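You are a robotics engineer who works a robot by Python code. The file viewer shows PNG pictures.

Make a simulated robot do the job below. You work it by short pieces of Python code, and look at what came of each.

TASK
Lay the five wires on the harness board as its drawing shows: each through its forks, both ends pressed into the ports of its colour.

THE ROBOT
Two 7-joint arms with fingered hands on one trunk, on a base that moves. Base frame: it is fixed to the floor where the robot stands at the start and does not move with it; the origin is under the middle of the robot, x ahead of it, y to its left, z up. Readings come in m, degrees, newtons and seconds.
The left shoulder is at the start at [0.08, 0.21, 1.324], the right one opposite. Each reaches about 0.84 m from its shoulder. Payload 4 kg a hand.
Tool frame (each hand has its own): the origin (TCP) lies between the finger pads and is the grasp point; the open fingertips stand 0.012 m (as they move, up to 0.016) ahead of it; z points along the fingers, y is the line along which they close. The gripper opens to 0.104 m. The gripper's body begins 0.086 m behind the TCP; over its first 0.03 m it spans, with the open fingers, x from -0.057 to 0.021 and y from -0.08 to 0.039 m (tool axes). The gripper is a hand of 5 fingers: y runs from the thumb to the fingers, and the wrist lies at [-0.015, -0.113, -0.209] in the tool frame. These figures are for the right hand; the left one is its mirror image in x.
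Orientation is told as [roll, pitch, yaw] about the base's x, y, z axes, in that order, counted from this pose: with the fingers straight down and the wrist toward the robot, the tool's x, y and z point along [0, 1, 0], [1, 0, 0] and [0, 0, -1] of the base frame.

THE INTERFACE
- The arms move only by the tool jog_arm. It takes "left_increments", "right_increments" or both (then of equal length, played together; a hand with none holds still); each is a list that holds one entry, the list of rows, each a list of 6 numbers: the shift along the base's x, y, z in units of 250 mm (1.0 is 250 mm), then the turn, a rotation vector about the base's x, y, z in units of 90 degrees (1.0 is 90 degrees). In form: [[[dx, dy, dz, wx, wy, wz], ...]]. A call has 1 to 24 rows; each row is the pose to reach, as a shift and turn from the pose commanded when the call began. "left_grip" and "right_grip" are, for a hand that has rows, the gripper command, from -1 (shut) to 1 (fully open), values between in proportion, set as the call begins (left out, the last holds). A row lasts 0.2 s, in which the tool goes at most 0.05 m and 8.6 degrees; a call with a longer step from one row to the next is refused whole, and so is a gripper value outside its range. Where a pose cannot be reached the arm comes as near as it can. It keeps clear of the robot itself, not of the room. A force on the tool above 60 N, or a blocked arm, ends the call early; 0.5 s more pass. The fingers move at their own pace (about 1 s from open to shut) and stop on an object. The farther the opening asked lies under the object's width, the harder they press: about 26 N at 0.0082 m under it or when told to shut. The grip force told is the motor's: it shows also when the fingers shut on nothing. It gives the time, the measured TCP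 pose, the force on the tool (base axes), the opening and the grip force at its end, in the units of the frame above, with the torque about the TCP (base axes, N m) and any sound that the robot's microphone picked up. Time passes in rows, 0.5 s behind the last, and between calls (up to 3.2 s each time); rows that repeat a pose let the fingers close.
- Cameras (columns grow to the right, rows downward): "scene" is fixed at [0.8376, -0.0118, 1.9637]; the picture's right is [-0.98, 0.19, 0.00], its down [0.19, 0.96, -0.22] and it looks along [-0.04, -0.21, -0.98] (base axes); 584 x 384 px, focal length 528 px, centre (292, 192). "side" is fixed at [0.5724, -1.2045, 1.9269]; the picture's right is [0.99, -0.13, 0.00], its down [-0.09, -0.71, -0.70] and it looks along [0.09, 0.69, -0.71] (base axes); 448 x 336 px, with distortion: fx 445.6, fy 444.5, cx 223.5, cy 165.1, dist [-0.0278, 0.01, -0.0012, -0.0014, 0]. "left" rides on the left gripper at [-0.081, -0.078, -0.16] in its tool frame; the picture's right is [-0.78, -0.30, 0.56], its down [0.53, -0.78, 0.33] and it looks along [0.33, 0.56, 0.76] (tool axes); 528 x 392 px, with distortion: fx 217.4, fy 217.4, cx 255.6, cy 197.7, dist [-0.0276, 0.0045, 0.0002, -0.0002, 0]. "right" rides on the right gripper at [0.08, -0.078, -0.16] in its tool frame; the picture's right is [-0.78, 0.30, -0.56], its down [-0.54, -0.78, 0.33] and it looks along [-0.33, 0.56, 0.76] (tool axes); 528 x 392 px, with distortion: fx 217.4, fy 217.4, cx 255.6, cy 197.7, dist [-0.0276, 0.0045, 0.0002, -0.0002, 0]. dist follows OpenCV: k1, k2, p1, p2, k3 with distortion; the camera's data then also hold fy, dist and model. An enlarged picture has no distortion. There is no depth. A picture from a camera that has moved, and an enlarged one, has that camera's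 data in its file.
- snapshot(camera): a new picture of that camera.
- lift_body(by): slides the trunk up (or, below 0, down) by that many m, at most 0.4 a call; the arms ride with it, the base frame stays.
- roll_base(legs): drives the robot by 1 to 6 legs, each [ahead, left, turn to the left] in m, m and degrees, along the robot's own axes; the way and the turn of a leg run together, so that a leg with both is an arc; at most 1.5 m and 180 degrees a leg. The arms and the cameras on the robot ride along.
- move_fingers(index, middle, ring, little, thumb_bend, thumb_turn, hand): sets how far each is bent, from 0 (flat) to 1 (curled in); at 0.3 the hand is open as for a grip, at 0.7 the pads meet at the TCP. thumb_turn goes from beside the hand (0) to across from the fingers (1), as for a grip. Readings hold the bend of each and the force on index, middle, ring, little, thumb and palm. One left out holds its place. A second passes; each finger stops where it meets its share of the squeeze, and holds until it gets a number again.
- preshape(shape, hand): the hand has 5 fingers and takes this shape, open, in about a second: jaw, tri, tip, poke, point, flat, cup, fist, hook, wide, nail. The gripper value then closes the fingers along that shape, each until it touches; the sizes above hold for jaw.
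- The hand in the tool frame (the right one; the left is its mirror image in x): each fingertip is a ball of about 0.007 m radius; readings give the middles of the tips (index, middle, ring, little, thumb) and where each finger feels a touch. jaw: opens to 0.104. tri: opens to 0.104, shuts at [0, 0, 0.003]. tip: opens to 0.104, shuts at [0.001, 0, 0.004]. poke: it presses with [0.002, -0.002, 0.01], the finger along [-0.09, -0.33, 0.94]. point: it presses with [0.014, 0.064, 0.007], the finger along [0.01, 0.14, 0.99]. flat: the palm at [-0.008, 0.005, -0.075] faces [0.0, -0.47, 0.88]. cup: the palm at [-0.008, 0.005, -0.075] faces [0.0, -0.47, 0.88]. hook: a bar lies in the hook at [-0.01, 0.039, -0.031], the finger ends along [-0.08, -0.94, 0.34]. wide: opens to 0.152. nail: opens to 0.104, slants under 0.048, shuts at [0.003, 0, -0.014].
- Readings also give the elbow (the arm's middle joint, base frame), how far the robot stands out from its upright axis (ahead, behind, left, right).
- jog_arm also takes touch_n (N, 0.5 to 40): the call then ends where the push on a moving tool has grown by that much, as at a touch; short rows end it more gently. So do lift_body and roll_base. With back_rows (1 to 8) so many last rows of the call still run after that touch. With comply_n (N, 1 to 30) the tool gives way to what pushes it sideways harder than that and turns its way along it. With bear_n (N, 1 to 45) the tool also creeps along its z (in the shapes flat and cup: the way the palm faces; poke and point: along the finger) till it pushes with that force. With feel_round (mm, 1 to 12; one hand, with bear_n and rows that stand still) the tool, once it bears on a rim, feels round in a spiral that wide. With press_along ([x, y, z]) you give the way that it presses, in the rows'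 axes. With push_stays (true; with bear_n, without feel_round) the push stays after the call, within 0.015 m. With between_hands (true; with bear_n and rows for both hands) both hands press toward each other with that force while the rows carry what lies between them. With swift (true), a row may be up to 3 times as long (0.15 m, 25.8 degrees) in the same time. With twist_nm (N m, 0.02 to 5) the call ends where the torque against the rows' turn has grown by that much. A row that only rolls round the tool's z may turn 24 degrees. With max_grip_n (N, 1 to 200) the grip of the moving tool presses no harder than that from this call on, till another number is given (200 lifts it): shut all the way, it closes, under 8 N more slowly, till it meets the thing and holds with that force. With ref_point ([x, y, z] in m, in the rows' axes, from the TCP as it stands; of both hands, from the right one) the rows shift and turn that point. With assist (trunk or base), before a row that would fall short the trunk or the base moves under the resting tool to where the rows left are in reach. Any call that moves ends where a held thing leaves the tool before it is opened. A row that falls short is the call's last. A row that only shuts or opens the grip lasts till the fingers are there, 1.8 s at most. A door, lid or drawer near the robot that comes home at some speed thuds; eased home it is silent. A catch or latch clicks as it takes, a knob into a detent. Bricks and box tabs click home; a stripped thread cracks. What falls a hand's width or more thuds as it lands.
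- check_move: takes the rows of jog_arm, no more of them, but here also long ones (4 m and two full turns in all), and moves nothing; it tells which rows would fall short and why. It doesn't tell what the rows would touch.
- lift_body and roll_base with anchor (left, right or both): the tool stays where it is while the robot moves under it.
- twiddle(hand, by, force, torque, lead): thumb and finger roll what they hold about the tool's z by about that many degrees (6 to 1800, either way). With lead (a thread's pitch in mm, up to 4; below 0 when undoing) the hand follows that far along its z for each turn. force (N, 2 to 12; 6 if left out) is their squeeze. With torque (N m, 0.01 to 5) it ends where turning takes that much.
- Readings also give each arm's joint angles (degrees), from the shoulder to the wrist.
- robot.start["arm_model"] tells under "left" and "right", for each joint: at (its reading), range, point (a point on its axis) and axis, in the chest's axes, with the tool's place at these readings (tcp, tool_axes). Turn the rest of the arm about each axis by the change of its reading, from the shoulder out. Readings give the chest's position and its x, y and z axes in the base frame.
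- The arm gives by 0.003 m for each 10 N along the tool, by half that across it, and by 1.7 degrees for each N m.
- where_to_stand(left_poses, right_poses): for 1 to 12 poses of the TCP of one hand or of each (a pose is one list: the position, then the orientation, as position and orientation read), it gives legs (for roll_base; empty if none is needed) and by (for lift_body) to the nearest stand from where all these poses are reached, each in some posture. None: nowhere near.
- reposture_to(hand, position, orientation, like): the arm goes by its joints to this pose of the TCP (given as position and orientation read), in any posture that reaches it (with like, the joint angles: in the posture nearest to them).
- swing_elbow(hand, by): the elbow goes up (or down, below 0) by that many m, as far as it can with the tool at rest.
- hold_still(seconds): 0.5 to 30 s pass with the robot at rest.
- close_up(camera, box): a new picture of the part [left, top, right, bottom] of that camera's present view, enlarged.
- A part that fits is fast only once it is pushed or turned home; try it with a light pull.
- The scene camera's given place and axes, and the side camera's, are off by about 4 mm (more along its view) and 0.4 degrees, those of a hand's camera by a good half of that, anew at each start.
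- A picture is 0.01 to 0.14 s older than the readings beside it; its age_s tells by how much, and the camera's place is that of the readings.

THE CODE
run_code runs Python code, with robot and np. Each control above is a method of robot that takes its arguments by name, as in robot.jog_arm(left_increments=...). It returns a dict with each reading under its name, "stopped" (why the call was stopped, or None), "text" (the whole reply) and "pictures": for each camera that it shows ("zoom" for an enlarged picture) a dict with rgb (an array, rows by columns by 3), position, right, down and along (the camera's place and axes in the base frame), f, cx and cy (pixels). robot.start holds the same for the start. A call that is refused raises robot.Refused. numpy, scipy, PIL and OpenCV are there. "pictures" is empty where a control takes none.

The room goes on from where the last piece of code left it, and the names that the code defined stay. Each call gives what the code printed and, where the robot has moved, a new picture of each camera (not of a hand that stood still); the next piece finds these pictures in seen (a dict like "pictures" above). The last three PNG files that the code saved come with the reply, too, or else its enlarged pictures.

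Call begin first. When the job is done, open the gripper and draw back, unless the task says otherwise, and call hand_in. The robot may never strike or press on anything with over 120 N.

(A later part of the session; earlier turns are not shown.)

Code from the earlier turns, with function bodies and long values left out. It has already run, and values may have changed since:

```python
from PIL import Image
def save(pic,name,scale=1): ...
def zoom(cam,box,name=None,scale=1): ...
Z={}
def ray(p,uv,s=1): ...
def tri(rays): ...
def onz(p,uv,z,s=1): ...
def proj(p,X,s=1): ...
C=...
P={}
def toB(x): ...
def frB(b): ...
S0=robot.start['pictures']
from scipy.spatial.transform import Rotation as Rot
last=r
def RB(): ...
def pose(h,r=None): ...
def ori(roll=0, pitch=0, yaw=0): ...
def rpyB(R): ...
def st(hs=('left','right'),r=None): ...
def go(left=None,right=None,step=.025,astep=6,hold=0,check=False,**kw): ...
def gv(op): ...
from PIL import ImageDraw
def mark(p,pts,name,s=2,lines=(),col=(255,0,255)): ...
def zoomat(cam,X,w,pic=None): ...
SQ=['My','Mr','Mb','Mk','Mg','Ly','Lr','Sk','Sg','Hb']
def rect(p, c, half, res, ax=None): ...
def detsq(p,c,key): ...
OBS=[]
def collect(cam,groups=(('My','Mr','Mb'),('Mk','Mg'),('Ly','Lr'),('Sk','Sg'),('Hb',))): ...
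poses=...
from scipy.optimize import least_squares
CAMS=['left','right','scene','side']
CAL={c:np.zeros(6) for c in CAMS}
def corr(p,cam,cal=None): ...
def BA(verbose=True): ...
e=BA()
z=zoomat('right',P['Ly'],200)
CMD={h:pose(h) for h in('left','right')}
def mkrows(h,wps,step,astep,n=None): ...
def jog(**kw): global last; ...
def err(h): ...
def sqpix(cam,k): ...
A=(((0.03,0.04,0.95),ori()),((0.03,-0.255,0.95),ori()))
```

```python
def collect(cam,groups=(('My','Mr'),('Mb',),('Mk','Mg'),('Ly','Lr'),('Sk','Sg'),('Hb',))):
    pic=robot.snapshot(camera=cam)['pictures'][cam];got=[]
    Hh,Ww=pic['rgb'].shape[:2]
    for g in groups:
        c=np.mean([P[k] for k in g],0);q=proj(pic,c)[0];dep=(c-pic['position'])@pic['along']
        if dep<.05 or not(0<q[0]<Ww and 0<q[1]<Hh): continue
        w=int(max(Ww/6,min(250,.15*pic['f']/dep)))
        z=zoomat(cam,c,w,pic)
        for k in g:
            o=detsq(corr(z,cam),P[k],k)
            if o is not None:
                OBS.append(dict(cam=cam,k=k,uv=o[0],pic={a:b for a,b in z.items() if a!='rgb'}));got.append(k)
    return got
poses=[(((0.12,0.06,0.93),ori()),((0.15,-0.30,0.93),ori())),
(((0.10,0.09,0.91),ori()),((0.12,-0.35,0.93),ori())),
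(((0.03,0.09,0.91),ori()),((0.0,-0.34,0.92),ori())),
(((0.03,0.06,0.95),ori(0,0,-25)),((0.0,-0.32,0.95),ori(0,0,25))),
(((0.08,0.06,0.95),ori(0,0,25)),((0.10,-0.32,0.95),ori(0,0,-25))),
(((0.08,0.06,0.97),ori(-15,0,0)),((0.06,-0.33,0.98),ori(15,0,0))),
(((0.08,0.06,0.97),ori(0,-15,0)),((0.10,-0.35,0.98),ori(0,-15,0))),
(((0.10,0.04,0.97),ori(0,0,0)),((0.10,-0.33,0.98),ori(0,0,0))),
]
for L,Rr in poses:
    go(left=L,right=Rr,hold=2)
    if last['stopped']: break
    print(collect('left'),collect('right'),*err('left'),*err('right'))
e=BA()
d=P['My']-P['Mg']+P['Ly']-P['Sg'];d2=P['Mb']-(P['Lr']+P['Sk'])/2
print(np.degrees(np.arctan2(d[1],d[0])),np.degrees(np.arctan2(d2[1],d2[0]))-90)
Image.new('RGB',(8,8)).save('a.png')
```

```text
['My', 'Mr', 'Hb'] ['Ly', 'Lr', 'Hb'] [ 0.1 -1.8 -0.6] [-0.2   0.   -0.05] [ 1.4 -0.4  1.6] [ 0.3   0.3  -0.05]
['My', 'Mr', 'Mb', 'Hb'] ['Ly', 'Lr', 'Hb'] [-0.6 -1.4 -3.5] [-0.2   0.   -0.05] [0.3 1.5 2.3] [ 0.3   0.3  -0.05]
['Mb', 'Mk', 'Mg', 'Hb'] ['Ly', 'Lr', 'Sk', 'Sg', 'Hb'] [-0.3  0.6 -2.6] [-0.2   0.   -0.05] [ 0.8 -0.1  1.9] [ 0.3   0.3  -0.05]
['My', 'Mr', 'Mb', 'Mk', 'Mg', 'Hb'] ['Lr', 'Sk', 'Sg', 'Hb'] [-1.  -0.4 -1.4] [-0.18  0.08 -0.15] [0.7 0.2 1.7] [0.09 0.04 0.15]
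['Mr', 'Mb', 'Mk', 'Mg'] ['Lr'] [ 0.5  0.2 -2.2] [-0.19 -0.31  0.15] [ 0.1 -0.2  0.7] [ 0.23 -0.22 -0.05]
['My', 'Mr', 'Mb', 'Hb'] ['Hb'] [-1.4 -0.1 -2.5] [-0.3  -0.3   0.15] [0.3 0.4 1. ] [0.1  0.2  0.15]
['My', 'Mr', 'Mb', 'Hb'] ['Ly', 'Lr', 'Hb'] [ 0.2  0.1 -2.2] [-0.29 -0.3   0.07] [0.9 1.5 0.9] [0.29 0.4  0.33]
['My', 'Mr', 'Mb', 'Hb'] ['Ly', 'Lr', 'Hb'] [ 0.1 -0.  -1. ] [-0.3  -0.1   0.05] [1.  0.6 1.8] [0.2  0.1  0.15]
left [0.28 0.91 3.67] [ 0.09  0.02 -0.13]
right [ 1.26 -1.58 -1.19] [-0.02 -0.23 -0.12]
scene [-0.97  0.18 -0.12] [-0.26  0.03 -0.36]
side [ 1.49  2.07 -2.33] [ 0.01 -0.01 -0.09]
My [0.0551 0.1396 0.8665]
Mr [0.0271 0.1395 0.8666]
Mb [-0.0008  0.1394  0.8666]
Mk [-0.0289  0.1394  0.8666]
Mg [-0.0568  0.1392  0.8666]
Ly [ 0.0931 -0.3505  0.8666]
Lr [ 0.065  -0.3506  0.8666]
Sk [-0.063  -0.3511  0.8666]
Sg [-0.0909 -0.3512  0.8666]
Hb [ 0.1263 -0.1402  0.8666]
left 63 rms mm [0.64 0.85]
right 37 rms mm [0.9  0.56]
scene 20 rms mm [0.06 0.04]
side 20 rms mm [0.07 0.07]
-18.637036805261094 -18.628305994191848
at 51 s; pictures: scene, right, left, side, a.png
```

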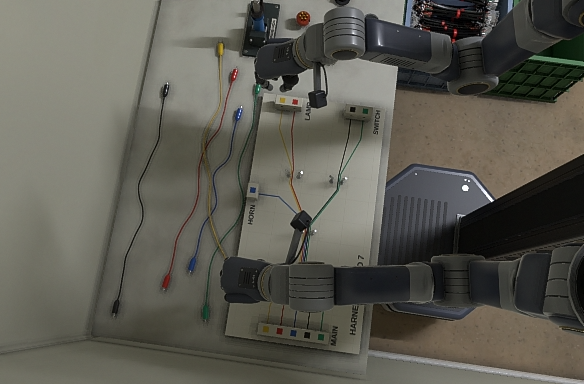

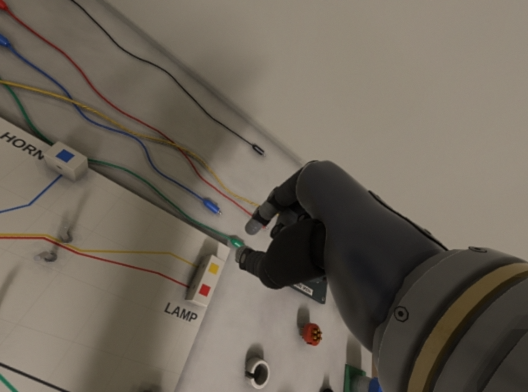

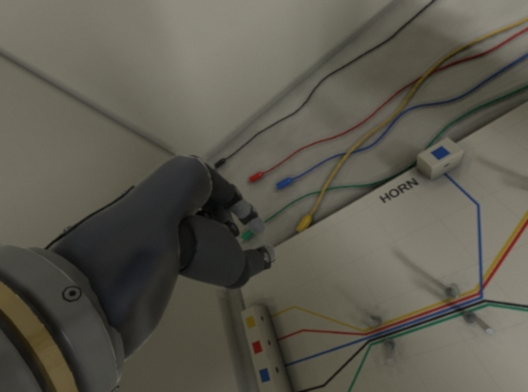

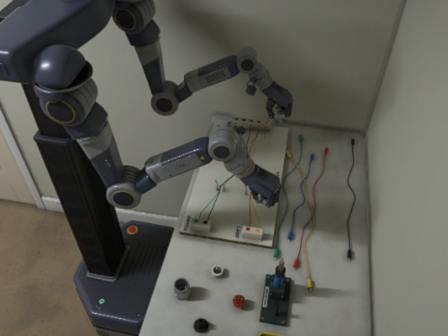

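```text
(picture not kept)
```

```python
th=np.radians(-18.63)
U=np.array([np.cos(th),np.sin(th),0]);V=np.array([-np.sin(th),np.cos(th),0])
O=P['Mb']-0.135*V;O[2]=0
ZC={k:corr(z,'scene' if k in 'abcghik' else ('right' if k=='j' else 'side')) for k,z in Z.items()}
for k,((a,ua),(b,ub)) in C.items():
    x,e=tri([ray(ZC[a],ua,2),ray(ZC[b],ub,2.5)])
    if k not in SQ: P[k]=x
    print(k,toB(P[k]),e)
def onplane(p,uv,s,axis,val):
    o,d=ray(p,uv,s);ob=toB(o);db=d@RB();return ob+db*(val-ob[axis])/db[axis]
print('MAIN top corners',[toB(onz(ZC['c'],uv,.8666,2)) for uv in [(272,546),(835,624),(825,711),(261,633)]])
print('LAMP top corners',[toB(onz(ZC['a'],uv,.8666,2)) for uv in [(290,158),(503,185),(496,255),(282,229)]])
for nm,uv in [('g',(404,201)),('k',(486,211)),('b',(568,222)),('r',(651,232)),('y',(735,243))]: print(nm,onplane(ZC['d'],uv,2.5,1,.125))
for nm,uv in [('y',(336,254)),('r',(436,267)),('k',(892,327)),('g',(992,341))]: print(nm,onplane(ZC['a'],uv,2,1,-.345))
for nm,(a,ua),(b,ub) in [('red L',('g',(193,565)),('f',(583,135))),('blue L',('g',(505,360)),('f',(522,161))),('red R',('h',(582,311)),('f',(454,624))),('green R',('h',(783,420)),('f',(368,579))),('yel R',('h',(461,92)),('f',(513,713))),('blk L',('i',(191,503)),('f',(700,95)))]:
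    x,e=tri([ray(ZC[a],ua,2),ray(ZC[b],ub,2.5)]);print(nm,toB(x),e)
def snap(cam): return corr(robot.snapshot(camera=cam)['pictures'][cam],cam)
def zat(cam,Xb,w,pic=None):
    return corr(zoomat(cam,frB(Xb),w,pic or snap(cam)),cam)
def ortho(p,cb,half,res,name=None,grid=None,pts=()):
    im,X=rect(p,frB(cb),half,res);hx,hy=(half,half) if np.isscalar(half) else half
    im=Image.fromarray(im);d=ImageDraw.Draw(im)
    px=lambda u,v:((cb[1]+hx-v)/res,(cb[0]+hy-u)/res)
    if grid:
        for v in np.arange(np.ceil((cb[1]-hx)/grid),np.floor((cb[1]+hx)/grid)+1)*grid:
            x,_=px(0,v);d.line([x,0,x,8],fill=(255,255,255));d.text((x+2,8),'%.0f'%(v*1000),fill=(255,255,255))
        for u in np.arange(np.ceil((cb[0]-hy)/grid),np.floor((cb[0]+hy)/grid)+1)*grid:
            _,y=px(u,0);d.line([0,y,8,y],fill=(255,255,255));d.text((10,y-5),'%.0f'%(u*1000),fill=(255,255,255))
    for q in pts:
        x,y=px(q[0],q[1]);d.line([x-5,y,x+5,y],fill=(255,0,255));d.line([x,y-5,x,y+5],fill=(255,0,255))
    if name: im.save(name)
    return im
ortho(corr(S0['scene'],'scene'),(0.13,-0.16,0.826),(.38,.31),.0007,'a.png',.05);
```

```text
Ly [ 0.0921 -0.3552  0.8666] [0.0, 0.0]
Lr [ 0.064  -0.3552  0.8666] [0.0001, 0.0001]
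Sk [-0.064  -0.3553  0.8666] [0.0001, 0.0001]
Sg [-0.092  -0.3552  0.8666] [0.0001, 0.0001]
Hb [ 0.126  -0.145   0.8666] [0.0001, 0.0001]
My [0.056  0.135  0.8665] [0.0001, 0.0001]
Mr [0.028  0.135  0.8666] [0.0, 0.0]
Mb [0.     0.135  0.8666] [0.0001, 0.0001]
Mk [-0.028   0.1351  0.8666] [0.0, 0.0]
Mg [-0.056   0.135   0.8666] [0.0001, 0.0001]
c1 [ 0.1396 -0.38    0.8337] [0.0001, 0.0001]
c2 [-0.1391 -0.3803  0.8334] [0.0005, 0.0005]
c3 [0.1391 0.1598 0.8337] [0.0001, 0.0001]
F1far_base [0.0113 0.0002 0.8341] [0.0, 0.0]
F1near_base [-0.0112  0.0003  0.8342] [0.0002, 0.0002]
F1far_top [0.0166 0.0001 0.8778] [0.0001, 0.0001]
F1near_top [-0.0167  0.      0.8775] [0.0002, 0.0002]
F2far_base [ 0.0112 -0.0749  0.8344] [0.0002, 0.0002]
F2near_base [-0.0112 -0.0752  0.8347] [0.0, 0.0]
F2far_top [ 0.0166 -0.0749  0.8776] [0.0, 0.0]
F2near_top [-0.0168 -0.0751  0.8775] [0.0001, 0.0001]
FLfar_base [ 0.0563 -0.1952  0.8349] [0.0001, 0.0001]
FLnear_base [ 0.034  -0.1951  0.8351] [0.0, 0.0]
FLfar_top [ 0.0616 -0.195   0.8774] [0.0, 0.0]
FLnear_top [ 0.0284 -0.1952  0.8776] [0.0002, 0.0002]
FSfar_base [-0.039  -0.1951  0.8345] [0.0001, 0.0001]
FSnear_base [-0.0613 -0.195   0.8349] [0.0001, 0.0001]
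FSfar_top [-0.0335 -0.1948  0.8773] [0.0, 0.0]
FSnear_top [-0.0667 -0.195   0.8773] [0.0001, 0.0001]
MAIN top corners [array([0.0714, 0.1253, 0.8666]), array([-0.0717,  0.1246,  0.8666]), array([-0.0718,  0.1459,  0.8666]), array([0.0709, 0.1467, 0.8666])]
LAMP top corners [array([ 0.1079, -0.3662,  0.8666]), array([ 0.0483, -0.3665,  0.8666]), array([ 0.0475, -0.3459,  0.8666]), array([ 0.107 , -0.3452,  0.8666])]
g [-0.0559  0.125   0.8542]
k [-0.0279  0.125   0.8544]
b [-0.0001  0.125   0.8541]
r [0.0279 0.125  0.8544]
y [0.0562 0.125  0.8542]
y [ 0.0922 -0.345   0.8538]
r [ 0.064 -0.345  0.854]
k [-0.0639 -0.345   0.8541]
g [-0.0919 -0.345   0.8535]
red L [0.2824 0.0701 0.8248] [0.0004, 0.0004]
blue L [0.234 0.027 0.827] [0.0, 0.0]
red R [ 0.2141 -0.4189  0.8267] [0.0003, 0.0003]
green R [ 0.155  -0.3952  0.8267] [0.0001, 0.0001]
yel R [ 0.2564 -0.4775  0.8281] [0.0004, 0.0004]
blk L [0.377  0.1351 0.8279] [0.0004, 0.0004]
at 51 s; pictures: a.png
```

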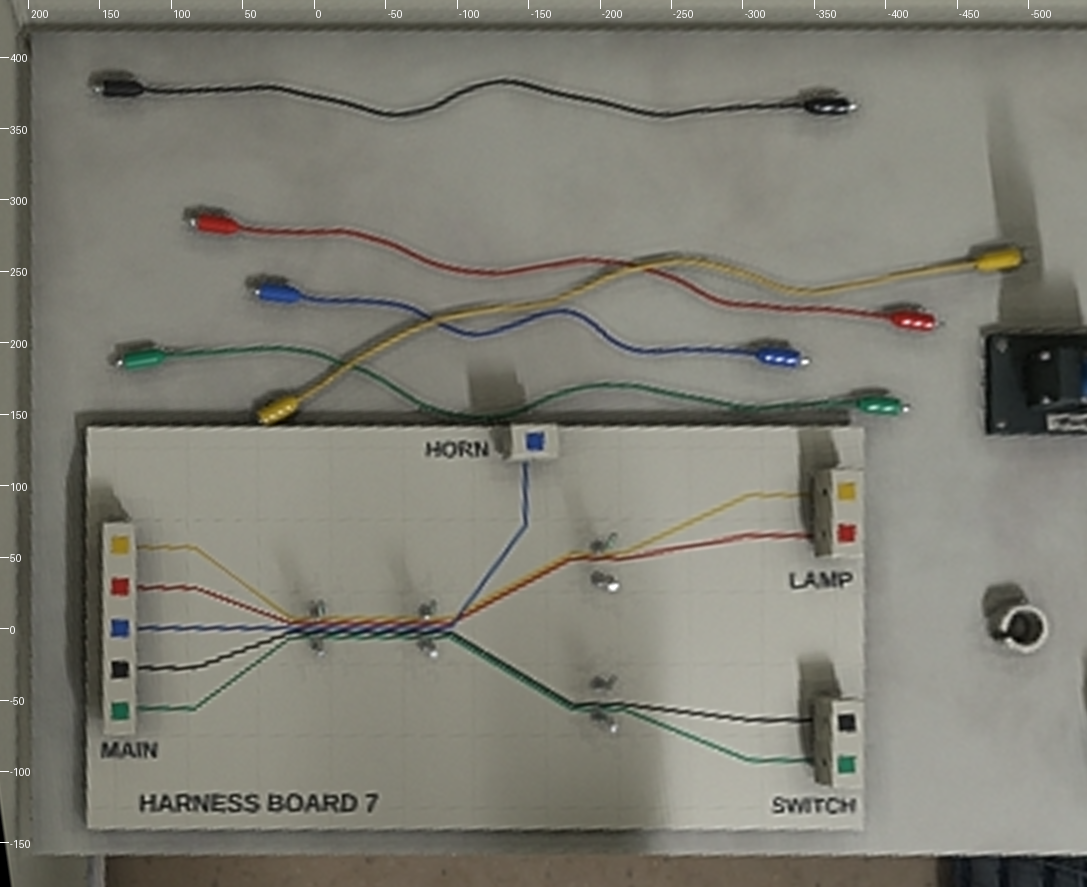

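```python
ZT=0.8215; ZP=0.8275; ZH=0.854
def tips(h):
    p,R=pose(h);t=np.array(last[h+'_fingertips']);return toB(p+R@t[0]),toB(p+R@t[4])
go(left=((0.165,0.01,0.89),ori(0,0,25)),right=((0.10,-0.31,0.98),ori()),left_grip=gv(.02),hold=2);st()
print(tips('left'))
z=zat('left',(0.165,0.02,ZP),130);save(z,'a.png',2)
ortho(z,(0.165,0.02,ZP),(.05,.04),.0001,'b.png',.01);
```

```text
L B [0.1645 0.0086 0.8887] rpy [-0.3 -0.3 25. ] F [-0.4  0.4  0.2] open 0.0196 grip 0.1 ff [0.0, 0.1, 0.1, 0.0, 0.0, 0.0] elb [-0.246 -0.02   1.044]
R B [ 0.1007 -0.3093  0.9826] rpy [ 0.2  0.  -0.1] F [-0.3 -0.5  0. ] open 0.0119 grip 0.0 ff [0.0, 0.0, 0.0, 0.1, 0.0, 0.0] elb [-0.261 -0.399  1.037]
(array([0.1796, 0.0158, 0.886 ]), array([0.1483, 0.0002, 0.8858]))
at 52 s; pictures: scene, right, left, side, a.png, b.png
```

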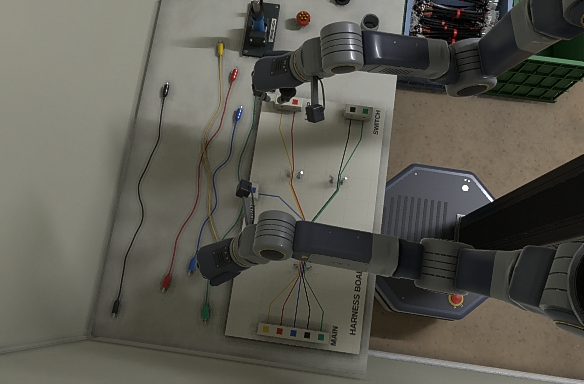

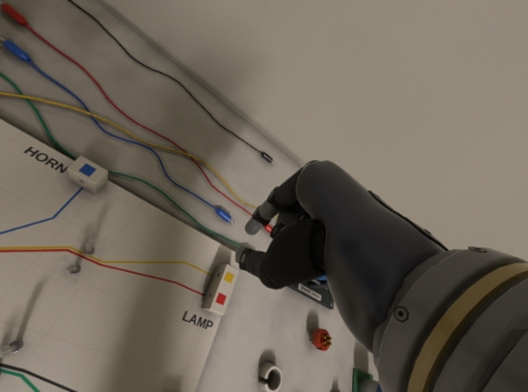

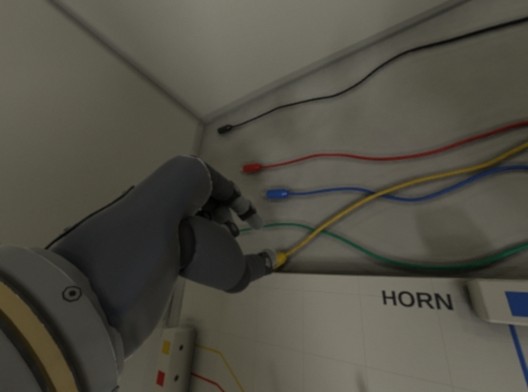

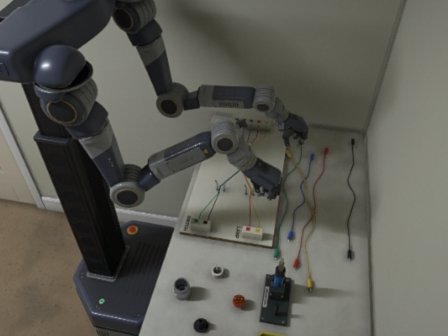

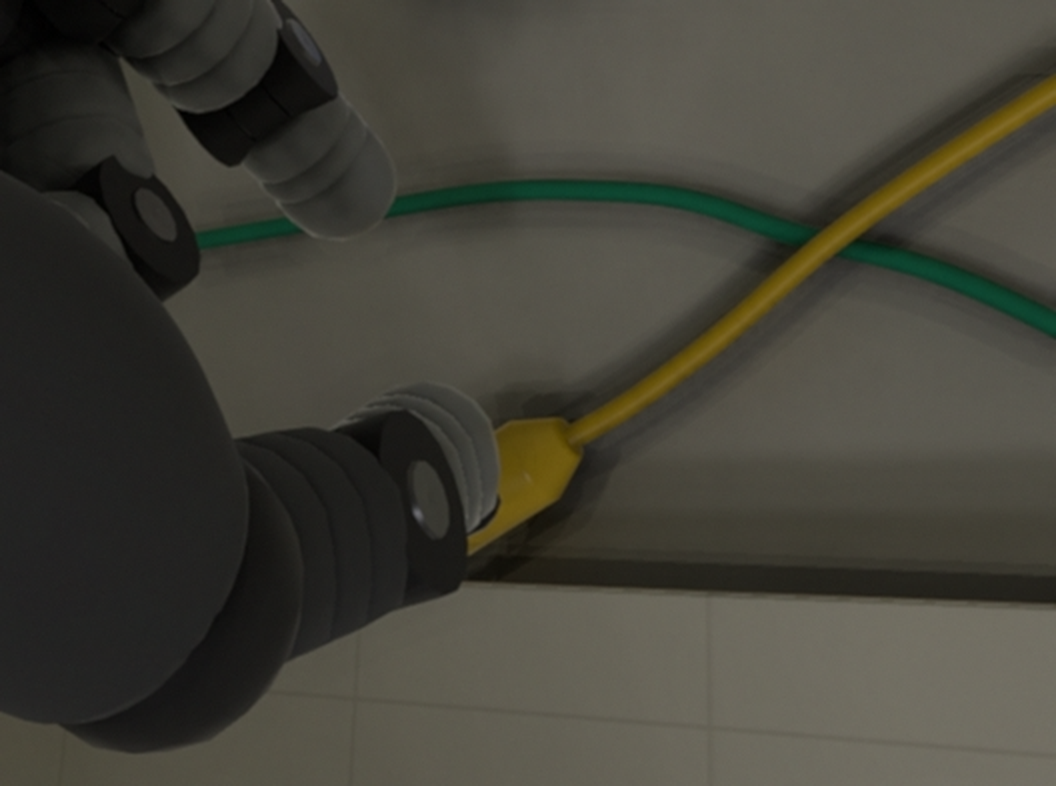

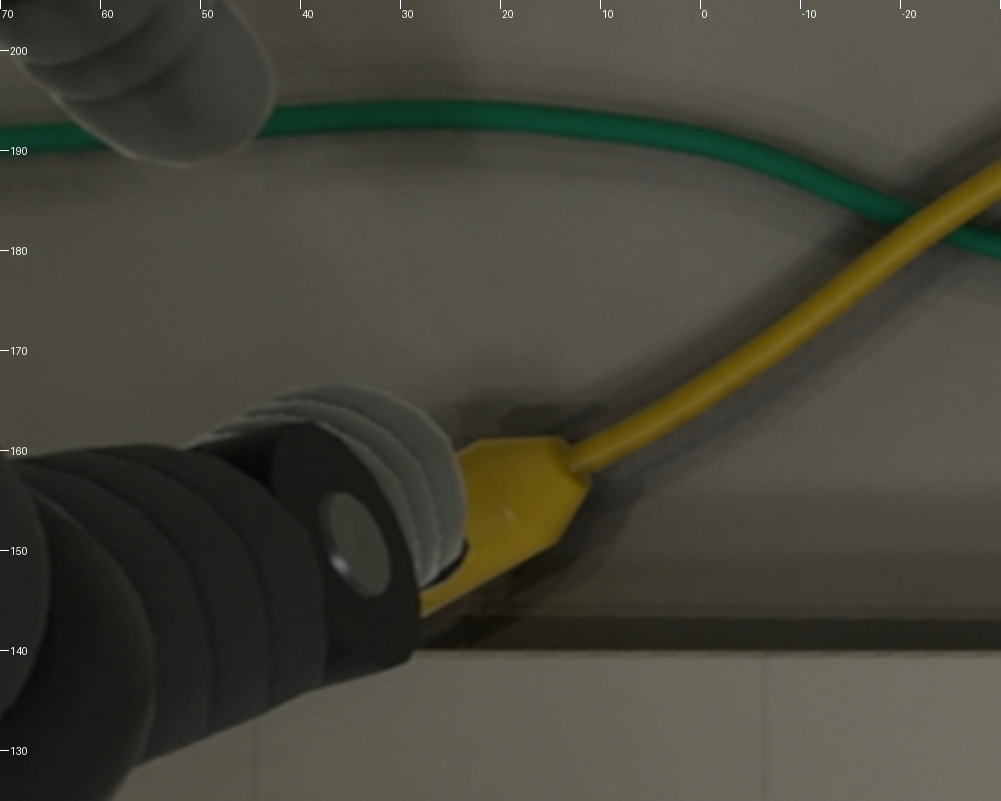

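```python
go(left=((0.1672,0.005,0.85),None),hold=1);st(['left'])
go(left=((0.1672,0.005,0.828),None),step=.002,touch_n=2);st(['left']);print(tips('left'));print(last['text'])
z=zat('left',(0.165,0.02,ZP),130);save(z,'a.png',2)
```

```text
L B [0.1674 0.0027 0.8495] rpy [-0.3 -0.3 25.1] F [ 0.6  0.  -0.2] open 0.0196 grip 0.0 ff [0.1, 0.1, 0.1, 0.1, 0.1, 0.0] elb [-0.246 -0.02   1.046]
STOPPED stopped in row 10 (left hand): the force on the tool changed by as much as was asked; the commanded pose now lies on the row's line, as far along as the tool got
resync left [0.1672 0.005  0.828 ] [0.168  0.0042 0.8315]
L B [0.168  0.0042 0.8315] rpy [-0.3 -0.3 25.1] F [ 0.1 -0.1 -0.1] open 0.02 grip 0.1 ff [0.0, 0.0, 0.0, 0.1, 0.1, 0.0] elb [-0.246 -0.02   1.046]
{'stopped': "stopped in row 10 (left hand): the force on the tool changed by as much as was asked; the commanded pose now lies on the row's line, as far along as the tool got"}
(array([0.1831, 0.0114, 0.8288]), array([ 0.1518, -0.0043,  0.8286]))
clock: 55.7
left_position: [0.9612, -0.1375, 0.8315]
left_orientation: [-0.3, -0.3, 6.5]
left_contact_force: [0.1, -0.1, -0.1]
left_torque: [0.01, 0.02, -0.02]
left_opening: 0.02
left_grasp_force: 0.1
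left_shape: tip
left_bend: [0.62, 0.93, 0.95, 0.96, 0.62, 1.0]
left_finger forces: [0.0, 0.0, 0.0, 0.1, 0.1, 0.0]
left_fingertips: [[0.0001, 0.0167, 0.0028], [0.0082, -0.0034, -0.0468], [0.0258, -0.0071, -0.0553], [0.037, -0.0083, -0.0612], [-0.0008, -0.0183, 0.0028]]
left_joint angles: [-14.7, 24.9, 14.4, 61.9, -26.2, -53.6, 35.0]
left_elbow: [0.5609, -0.0285, 1.046]
right_position: [0.7965, -0.4131, 0.981]
right_orientation: [0.2, 0.0, -18.7]
right_contact_force: [0.0, -0.2, 0.2]
right_torque: [-0.01, 0.02, -0.05]
right_opening: 0.0119
right_grasp_force: 0.0
right_shape: tip
right_bend: [0.64, 0.93, 0.95, 0.96, 0.65, 1.0]
right_finger forces: [0.0, 0.1, 0.1, 0.0, 0.0, 0.1]
right_fingertips: [[0.001, 0.0133, 0.0035], [-0.0093, -0.0041, -0.0462], [-0.0257, -0.008, -0.0558], [-0.0365, -0.0082, -0.0611], [-0.0003, -0.0148, 0.003]]
right_joint angles: [-6.5, 21.6, -9.3, 95.9, -5.9, -81.2, 14.8]
right_elbow: [0.4236, -0.3829, 1.0384]
left joints allow a turn about the tool's z of: [110.0, -70.0]
trunk travel left (down, up): [-0.698, 0.142]
robot x, y, heading: [0.3238, -0.1308, -19.4]
stands out: [0.641, 0.27, 0.289, 0.281]
chest position: [0.3327, -0.1337, 1.3242]
chest axes: [[0.9439, -0.3302, -0.0026], [0.3302, 0.9439, -0.0001], [0.0025, -0.0008, 1.0]]
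stopped in row 10 (left hand): the force on the tool changed by as much as was asked; the commanded pose now lies on the row's line, as far along as the tool got
at 56 s; pictures: scene, left, side, a.png
```

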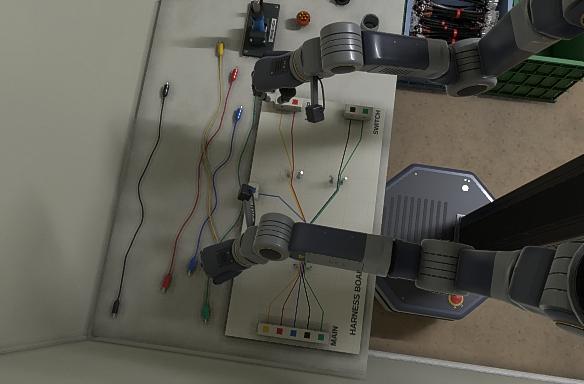

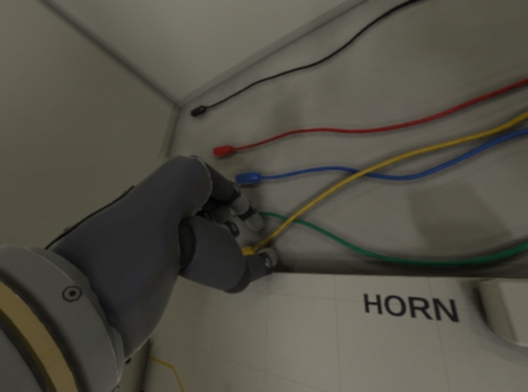

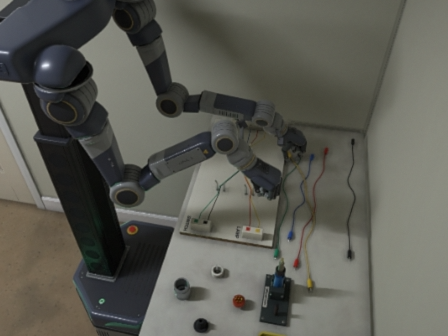

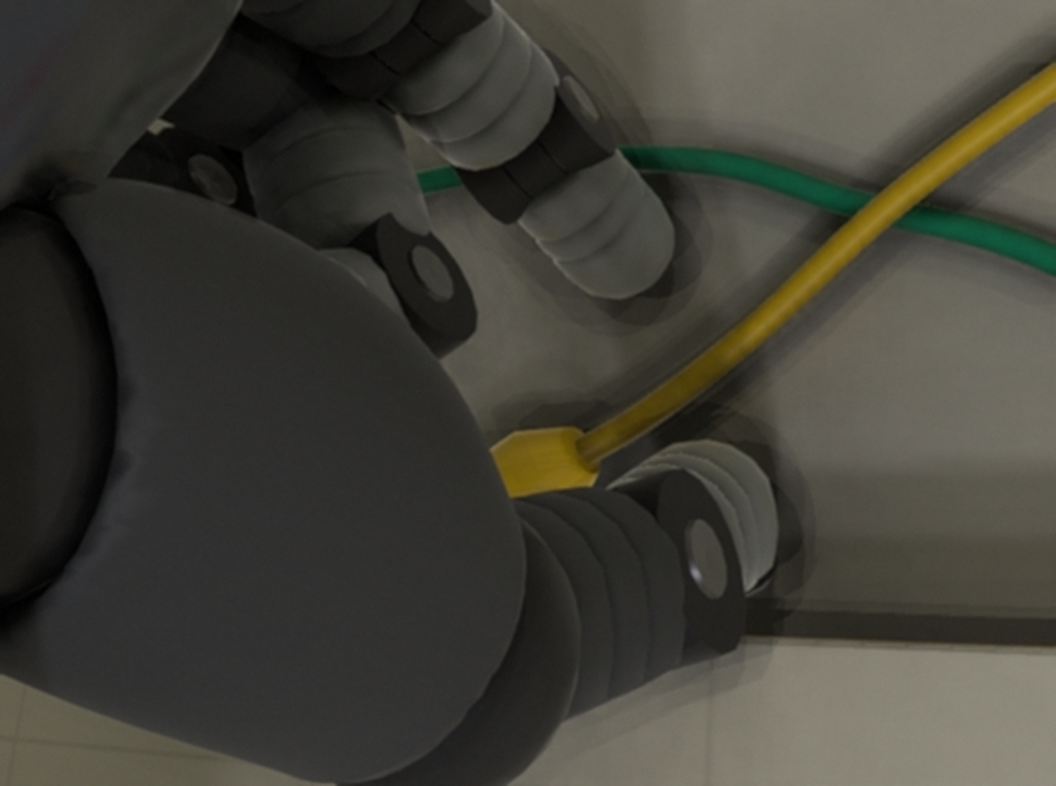

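```python
go(left=[((0.165,0.007,0.8328),None),((0.165,0.026,0.8328),None)],step=.003,hold=1);st(['left']);print(tips('left'))
z=zat('left',(0.165,0.02,ZP),130);save(z,'a.png',2)
```

```text
L B [0.1662 0.0261 0.834 ] rpy [-0.4 -0.3 25.2] F [ 2.4 -0.   1.5] open 0.0198 grip 0.0 ff [0.0, 0.0, 0.0, 0.0, 3.1, 0.0] elb [-0.248 -0.012  1.043]
(array([0.1812, 0.0333, 0.8313]), array([0.15  , 0.0175, 0.8311]))
at 58 s; pictures: scene, left, side, a.png
```

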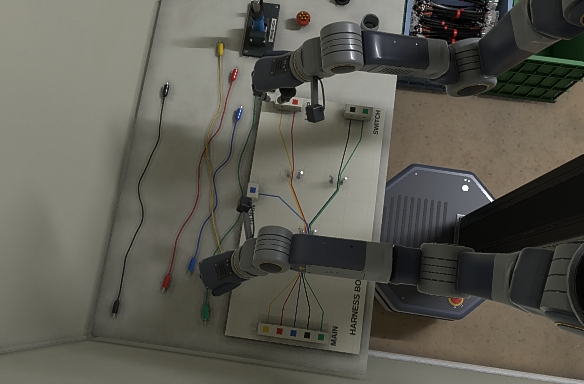

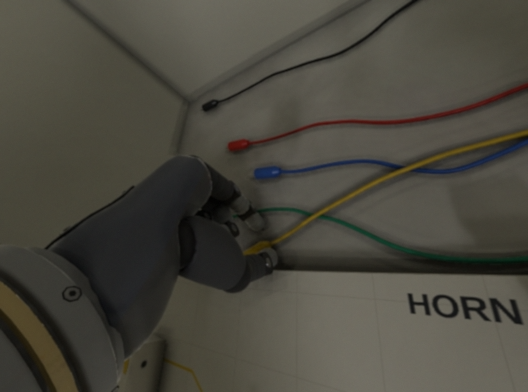

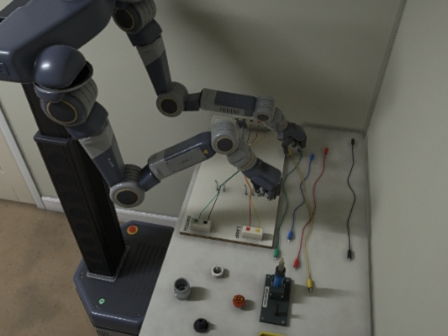

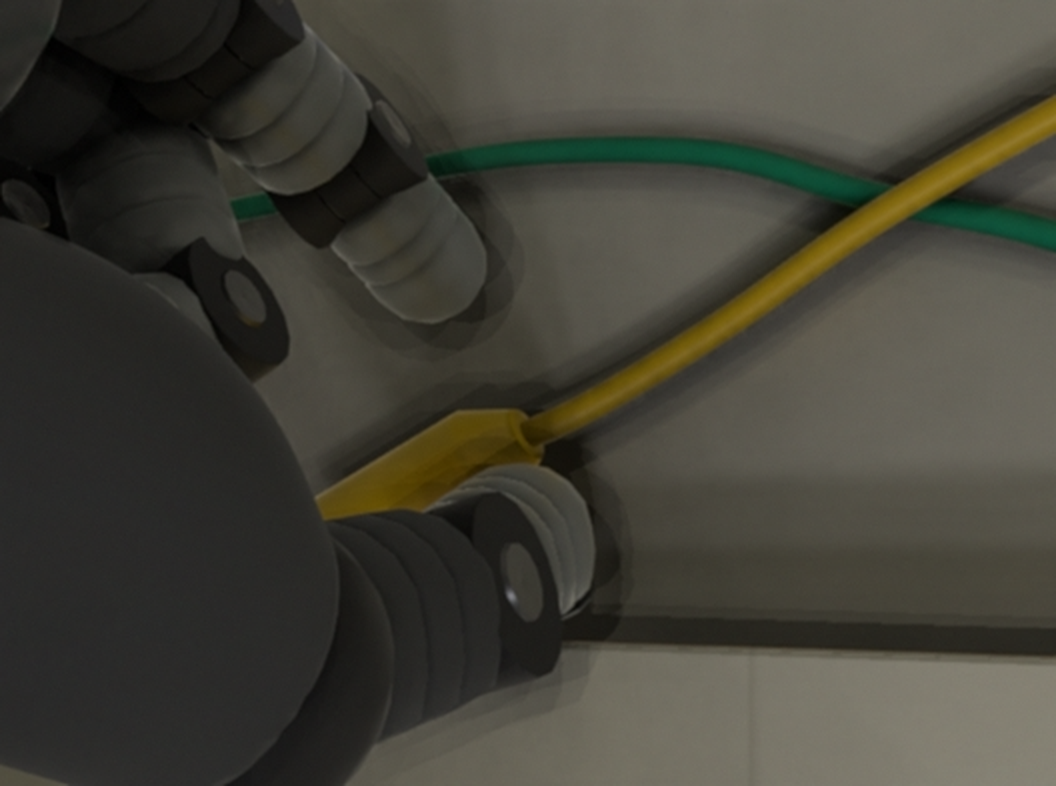

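```python
go(left=[((0.172,0.028,0.8328),None)],step=.002,hold=1);st(['left']);print(tips('left'))
go(left=[((0.170,0.026,0.8335),None),((0.170,0.026,0.86),None),((0.17,0.06,0.90),ori(0,0,25))],step=.01,hold=1);st(['left'])
z=zat('left',(0.16,0.035,ZP),130)
ortho(z,(0.165,0.035,ZP),(.05,.04),.0001,'a.png',.01);
```

```text
L B [0.1709 0.0288 0.834 ] rpy [-0.3 -0.2 25.1] F [0.5 0.3 0.2] open 0.0199 grip 0.0 ff [0.0, 0.1, 0.0, 0.1, 0.0, 0.1] elb [-0.243 -0.014  1.042]
(array([0.186 , 0.036 , 0.8313]), array([0.1529, 0.0223, 0.8308]))
L B [0.169  0.0605 0.9004] rpy [ 0.   0.2 25. ] F [-0.3 -0.9  0.1] open 0.0189 grip 0.1 ff [0.0, 0.0, 0.1, 0.0, 0.0, 0.0] elb [-0.237 -0.011  1.046]
at 62 s; pictures: scene, left, side, a.png
```

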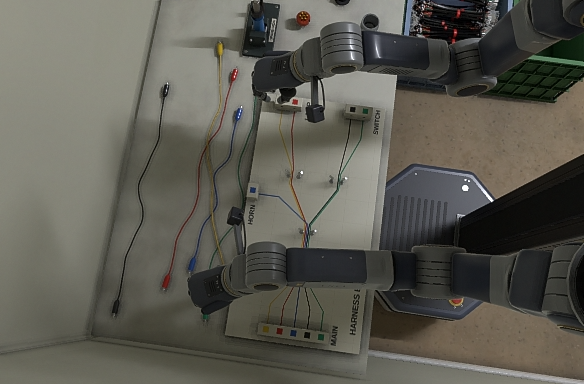

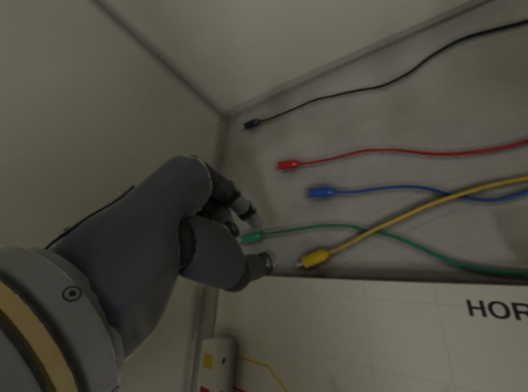

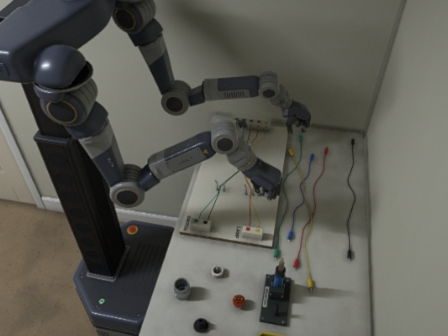

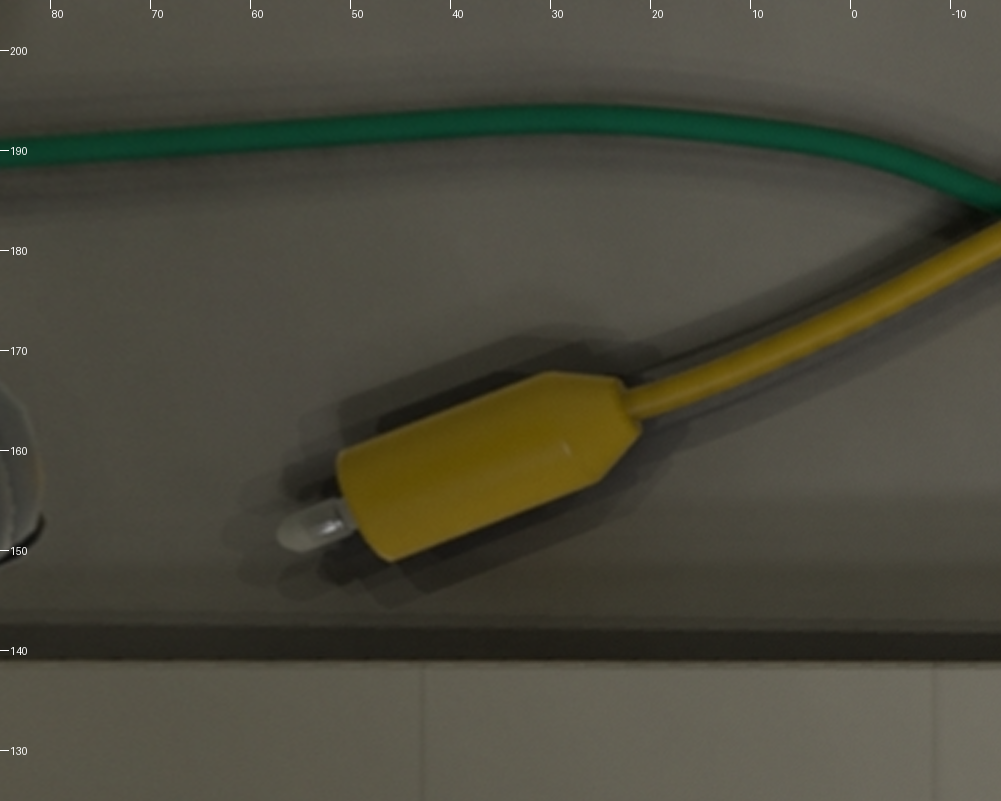

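```python
go(left=[((0.166,0.0336,0.86),ori(0,0,21)),((0.166,0.0336,0.845),None)],step=.015,hold=1);st(['left'])
go(left=((0.166,0.0336,0.8315),None),step=.002,touch_n=3);st(['left']);print(tips('left'))
z=zat('left',(0.16,0.035,ZP),130);save(z,'a.png',2)
```

```text
L B [0.1636 0.0322 0.8445] rpy [ 0.1  0.5 20.7] F [-0.7 -0.4 -0.1] open 0.0189 grip 0.0 ff [0.0, 0.0, 0.0, 0.1, 0.0, 0.1] elb [-0.249 -0.01   1.04 ]
STOPPED stopped in row 7 (left hand): the force on the tool changed by as much as was asked; the commanded pose now lies on the row's line, as far along as the tool got
resync left [0.166  0.0336 0.8315] [0.1654 0.0337 0.8318]
L B [0.1654 0.0337 0.8318] rpy [ 0.   0.3 20.7] F [3.  0.8 1.5] open 0.019 grip 0.0 ff [0.0, 0.1, 0.0, 0.1, 3.1, 0.0] elb [-0.247 -0.009  1.042]
{'stopped': "stopped in row 7 (left hand): the force on the tool changed by as much as was asked; the commanded pose now lies on the row's line, as far along as the tool got"}
(array([0.1809, 0.0397, 0.8289]), array([0.1489, 0.0278, 0.8294]))
at 66 s; pictures: scene, left, side, a.png
```

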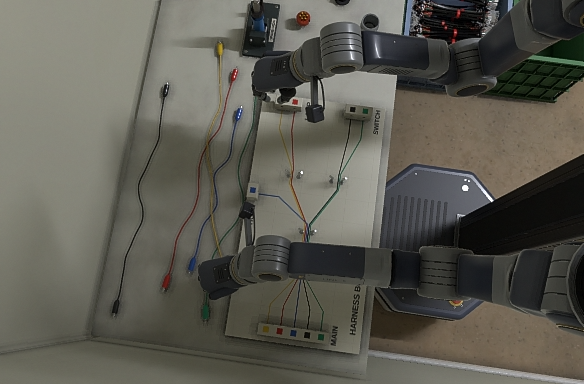

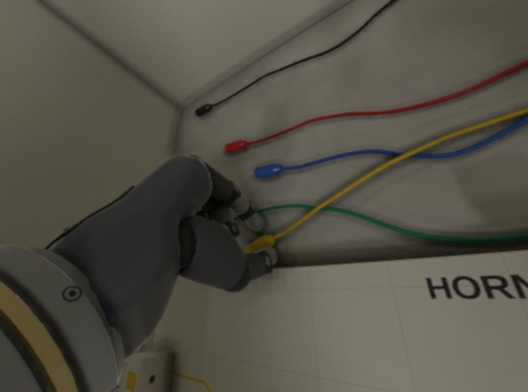

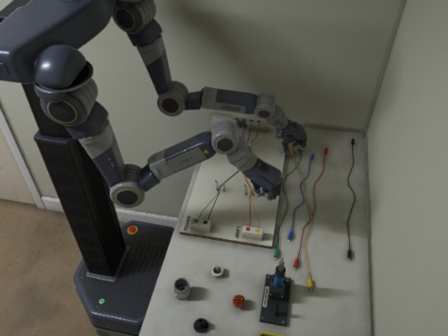

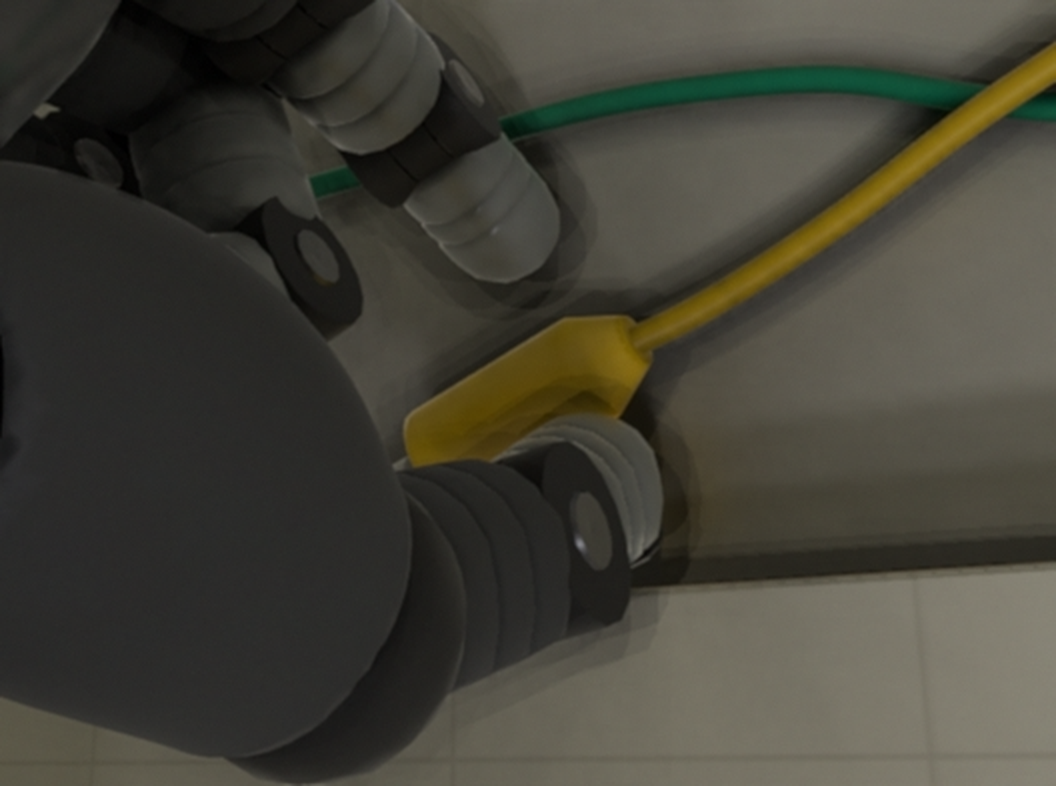

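```python
go(left=(None,None),left_grip=-1,max_grip_n=10,hold=4);st(['left']);print(last['left_fingertips'])
z=zat('left',toB(pose('left')[0]),100);save(z,'a.png',2)
go(left=((0.166,0.0336,0.85),None),step=.006,hold=1);st(['left']);print(last['left_fingertips'])
z=zat('left',toB(pose('left')[0]),100);save(z,'b.png',2)
print(last['text'])
```

```text
L B [0.1658 0.0344 0.8326] rpy [ 0.   0.3 20.7] F [-0.3 -0.1 -0.4] open 0.0088 grip 9.9 ff [8.3, 0.1, 0.0, 0.0, 8.6, 0.1] elb [-0.248 -0.011  1.04 ]
[[-0.0004, 0.0102, 0.003], [0.0098, -0.0035, -0.0569], [0.0245, -0.0061, -0.0638], [0.0367, -0.0073, -0.0696], [0.0004, -0.011, 0.0023]]
L B [0.1658 0.0341 0.8519] rpy [ 0.   0.3 20.7] F [ 0.5 -0.   0.7] open 0.0089 grip 9.7 ff [8.9, 0.0, 0.1, 0.0, 8.9, 0.0] elb [-0.245 -0.009  1.041]
[[-0.0008, 0.0102, 0.004], [0.0094, -0.0018, -0.059], [0.0256, -0.0033, -0.0658], [0.0373, -0.0045, -0.0704], [0.0004, -0.011, 0.0023]]
clock: 69.1
left_position: [0.9686, -0.1085, 0.8519]
left_orientation: [0.0, 0.3, 2.1]
left_contact_force: [0.5, -0.2, 0.7]
left_torque: [0.03, 0.03, 0.01]
left_opening: 0.0089
left_grasp_force: 9.7
left_shape: tip
left_bend: [0.67, 1.0, 1.0, 1.0, 0.67, 1.0]
left_finger forces: [8.9, 0.0, 0.1, 0.0, 8.9, 0.0]
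left_fingertips: [[-0.0008, 0.0102, 0.004], [0.0094, -0.0018, -0.059], [0.0256, -0.0033, -0.0658], [0.0373, -0.0045, -0.0704], [0.0004, -0.011, 0.0023]]
left_touch: [[-0.0009, 0.0059, 0.0049], -, -, -, [0.0, -0.0051, 0.0041]]
left_joint angles: [-9.9, 24.2, 14.7, 66.8, -18.8, -55.4, 21.9]
left_elbow: [0.5659, -0.0178, 1.0413]
right_position: [0.7964, -0.413, 0.981]
right_orientation: [0.2, 0.0, -18.7]
right_contact_force: [0.1, -0.3, 0.4]
right_torque: [0.01, 0.0, -0.02]
right_opening: 0.0119
right_grasp_force: 0.1
right_shape: tip
right_bend: [0.64, 0.93, 0.95, 0.96, 0.65, 1.0]
right_finger forces: [0.1, 0.0, 0.1, 0.0, 0.0, 0.0]
right_fingertips: [[0.001, 0.0133, 0.0035], [-0.0093, -0.0041, -0.0462], [-0.0257, -0.008, -0.0558], [-0.0365, -0.0082, -0.0611], [-0.0003, -0.0148, 0.003]]
right_joint angles: [-6.5, 21.5, -9.3, 95.9, -5.9, -81.2, 14.8]
right_elbow: [0.4236, -0.3829, 1.0384]
left joints allow a turn about the tool's z of: [100.0, -80.0]
trunk travel left (down, up): [-0.698, 0.142]
robot x, y, heading: [0.3238, -0.1308, -19.4]
stands out: [0.638, 0.27, 0.301, 0.281]
chest position: [0.3327, -0.1352, 1.324]
chest axes: [[0.9439, -0.3302, -0.0025], [0.3302, 0.9439, -0.0001], [0.0024, -0.0007, 1.0]]
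at 69 s; pictures: scene, left, side, a.png, b.png
```

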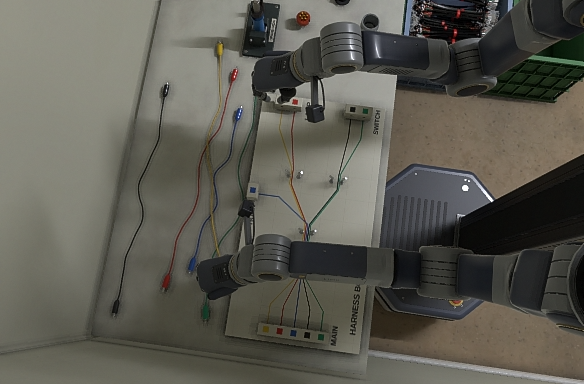

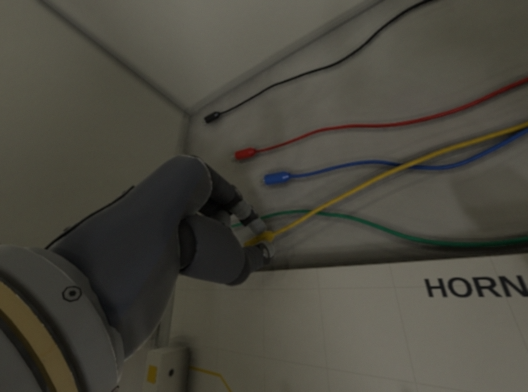

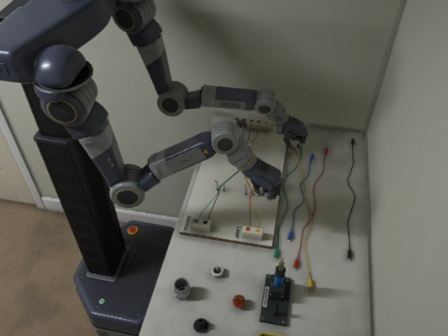

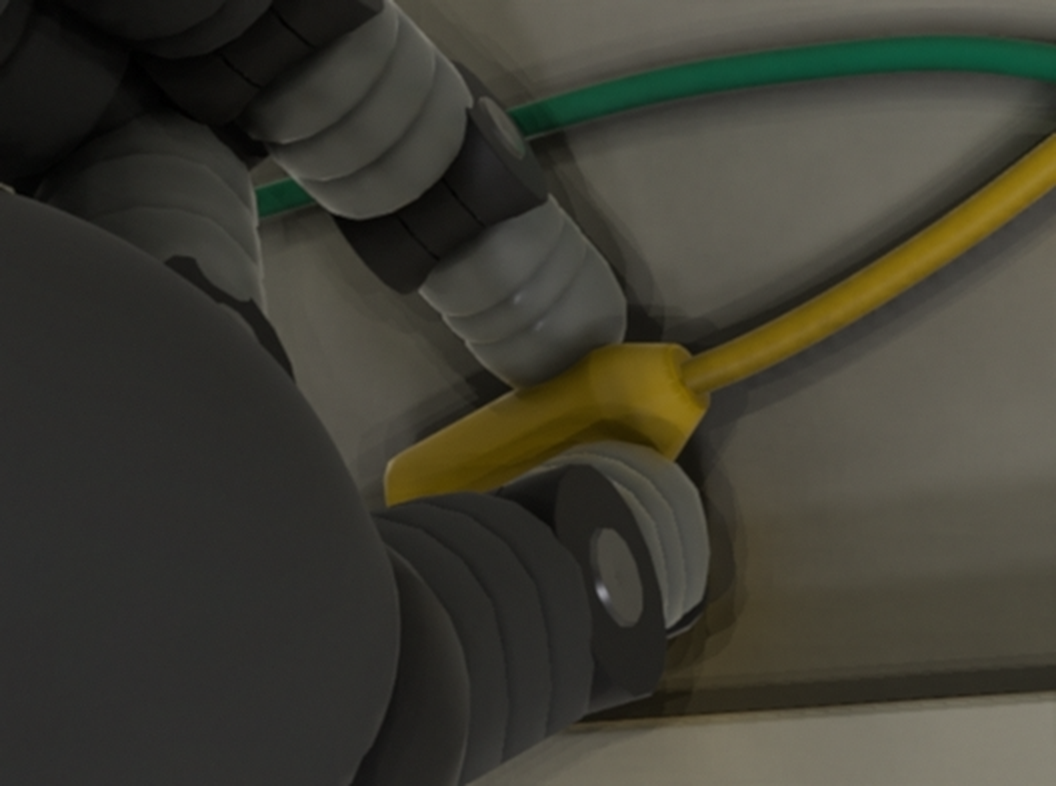

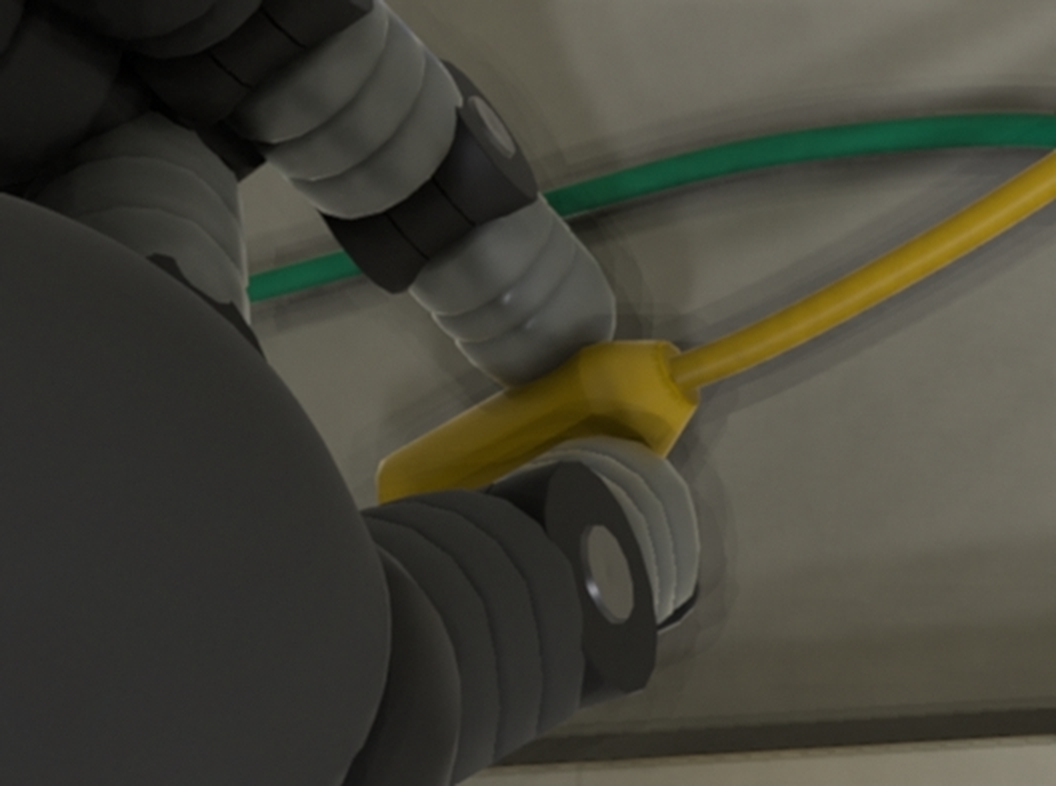

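```python
go(left=[((0.166,0.045,0.89),None),((0.166,0.12,0.90),ori(0,0,5))],right=[((0.05,-0.31,1.0),None),((0.0,-0.33,1.0),None)],step=.012,hold=2);st()
z=zat('side',(0.2,-0.15,0.83),220);save(z,'a.png',2.5)
z=zat('side',toB(pose('left')[0]),75);save(z,'b.png',2.5)
ortho(snap('scene'),(0.13,-0.16,0.826),(.38,.31),.0007,'c.png',.05);
```

```text
L B [0.1649 0.1201 0.9023] rpy [-0.1 -0.1  5.2] F [-0.1 -0.9 -0.7] open 0.0089 grip 9.8 ff [8.5, 0.0, 0.0, 0.0, 8.7, 0.1] elb [-0.224  0.019  1.051]
R B [ 0.0021 -0.3298  1.0011] rpy [ 0.2  0.  -0.1] F [0.2 0.2 0.5] open 0.0119 grip 0.0 ff [0.0, 0.0, 0.0, 0.1, 0.1, 0.0] elb [-0.341 -0.409  1.024]
at 72 s; pictures: scene, right, left, side, a.png, b.png, c.png
```

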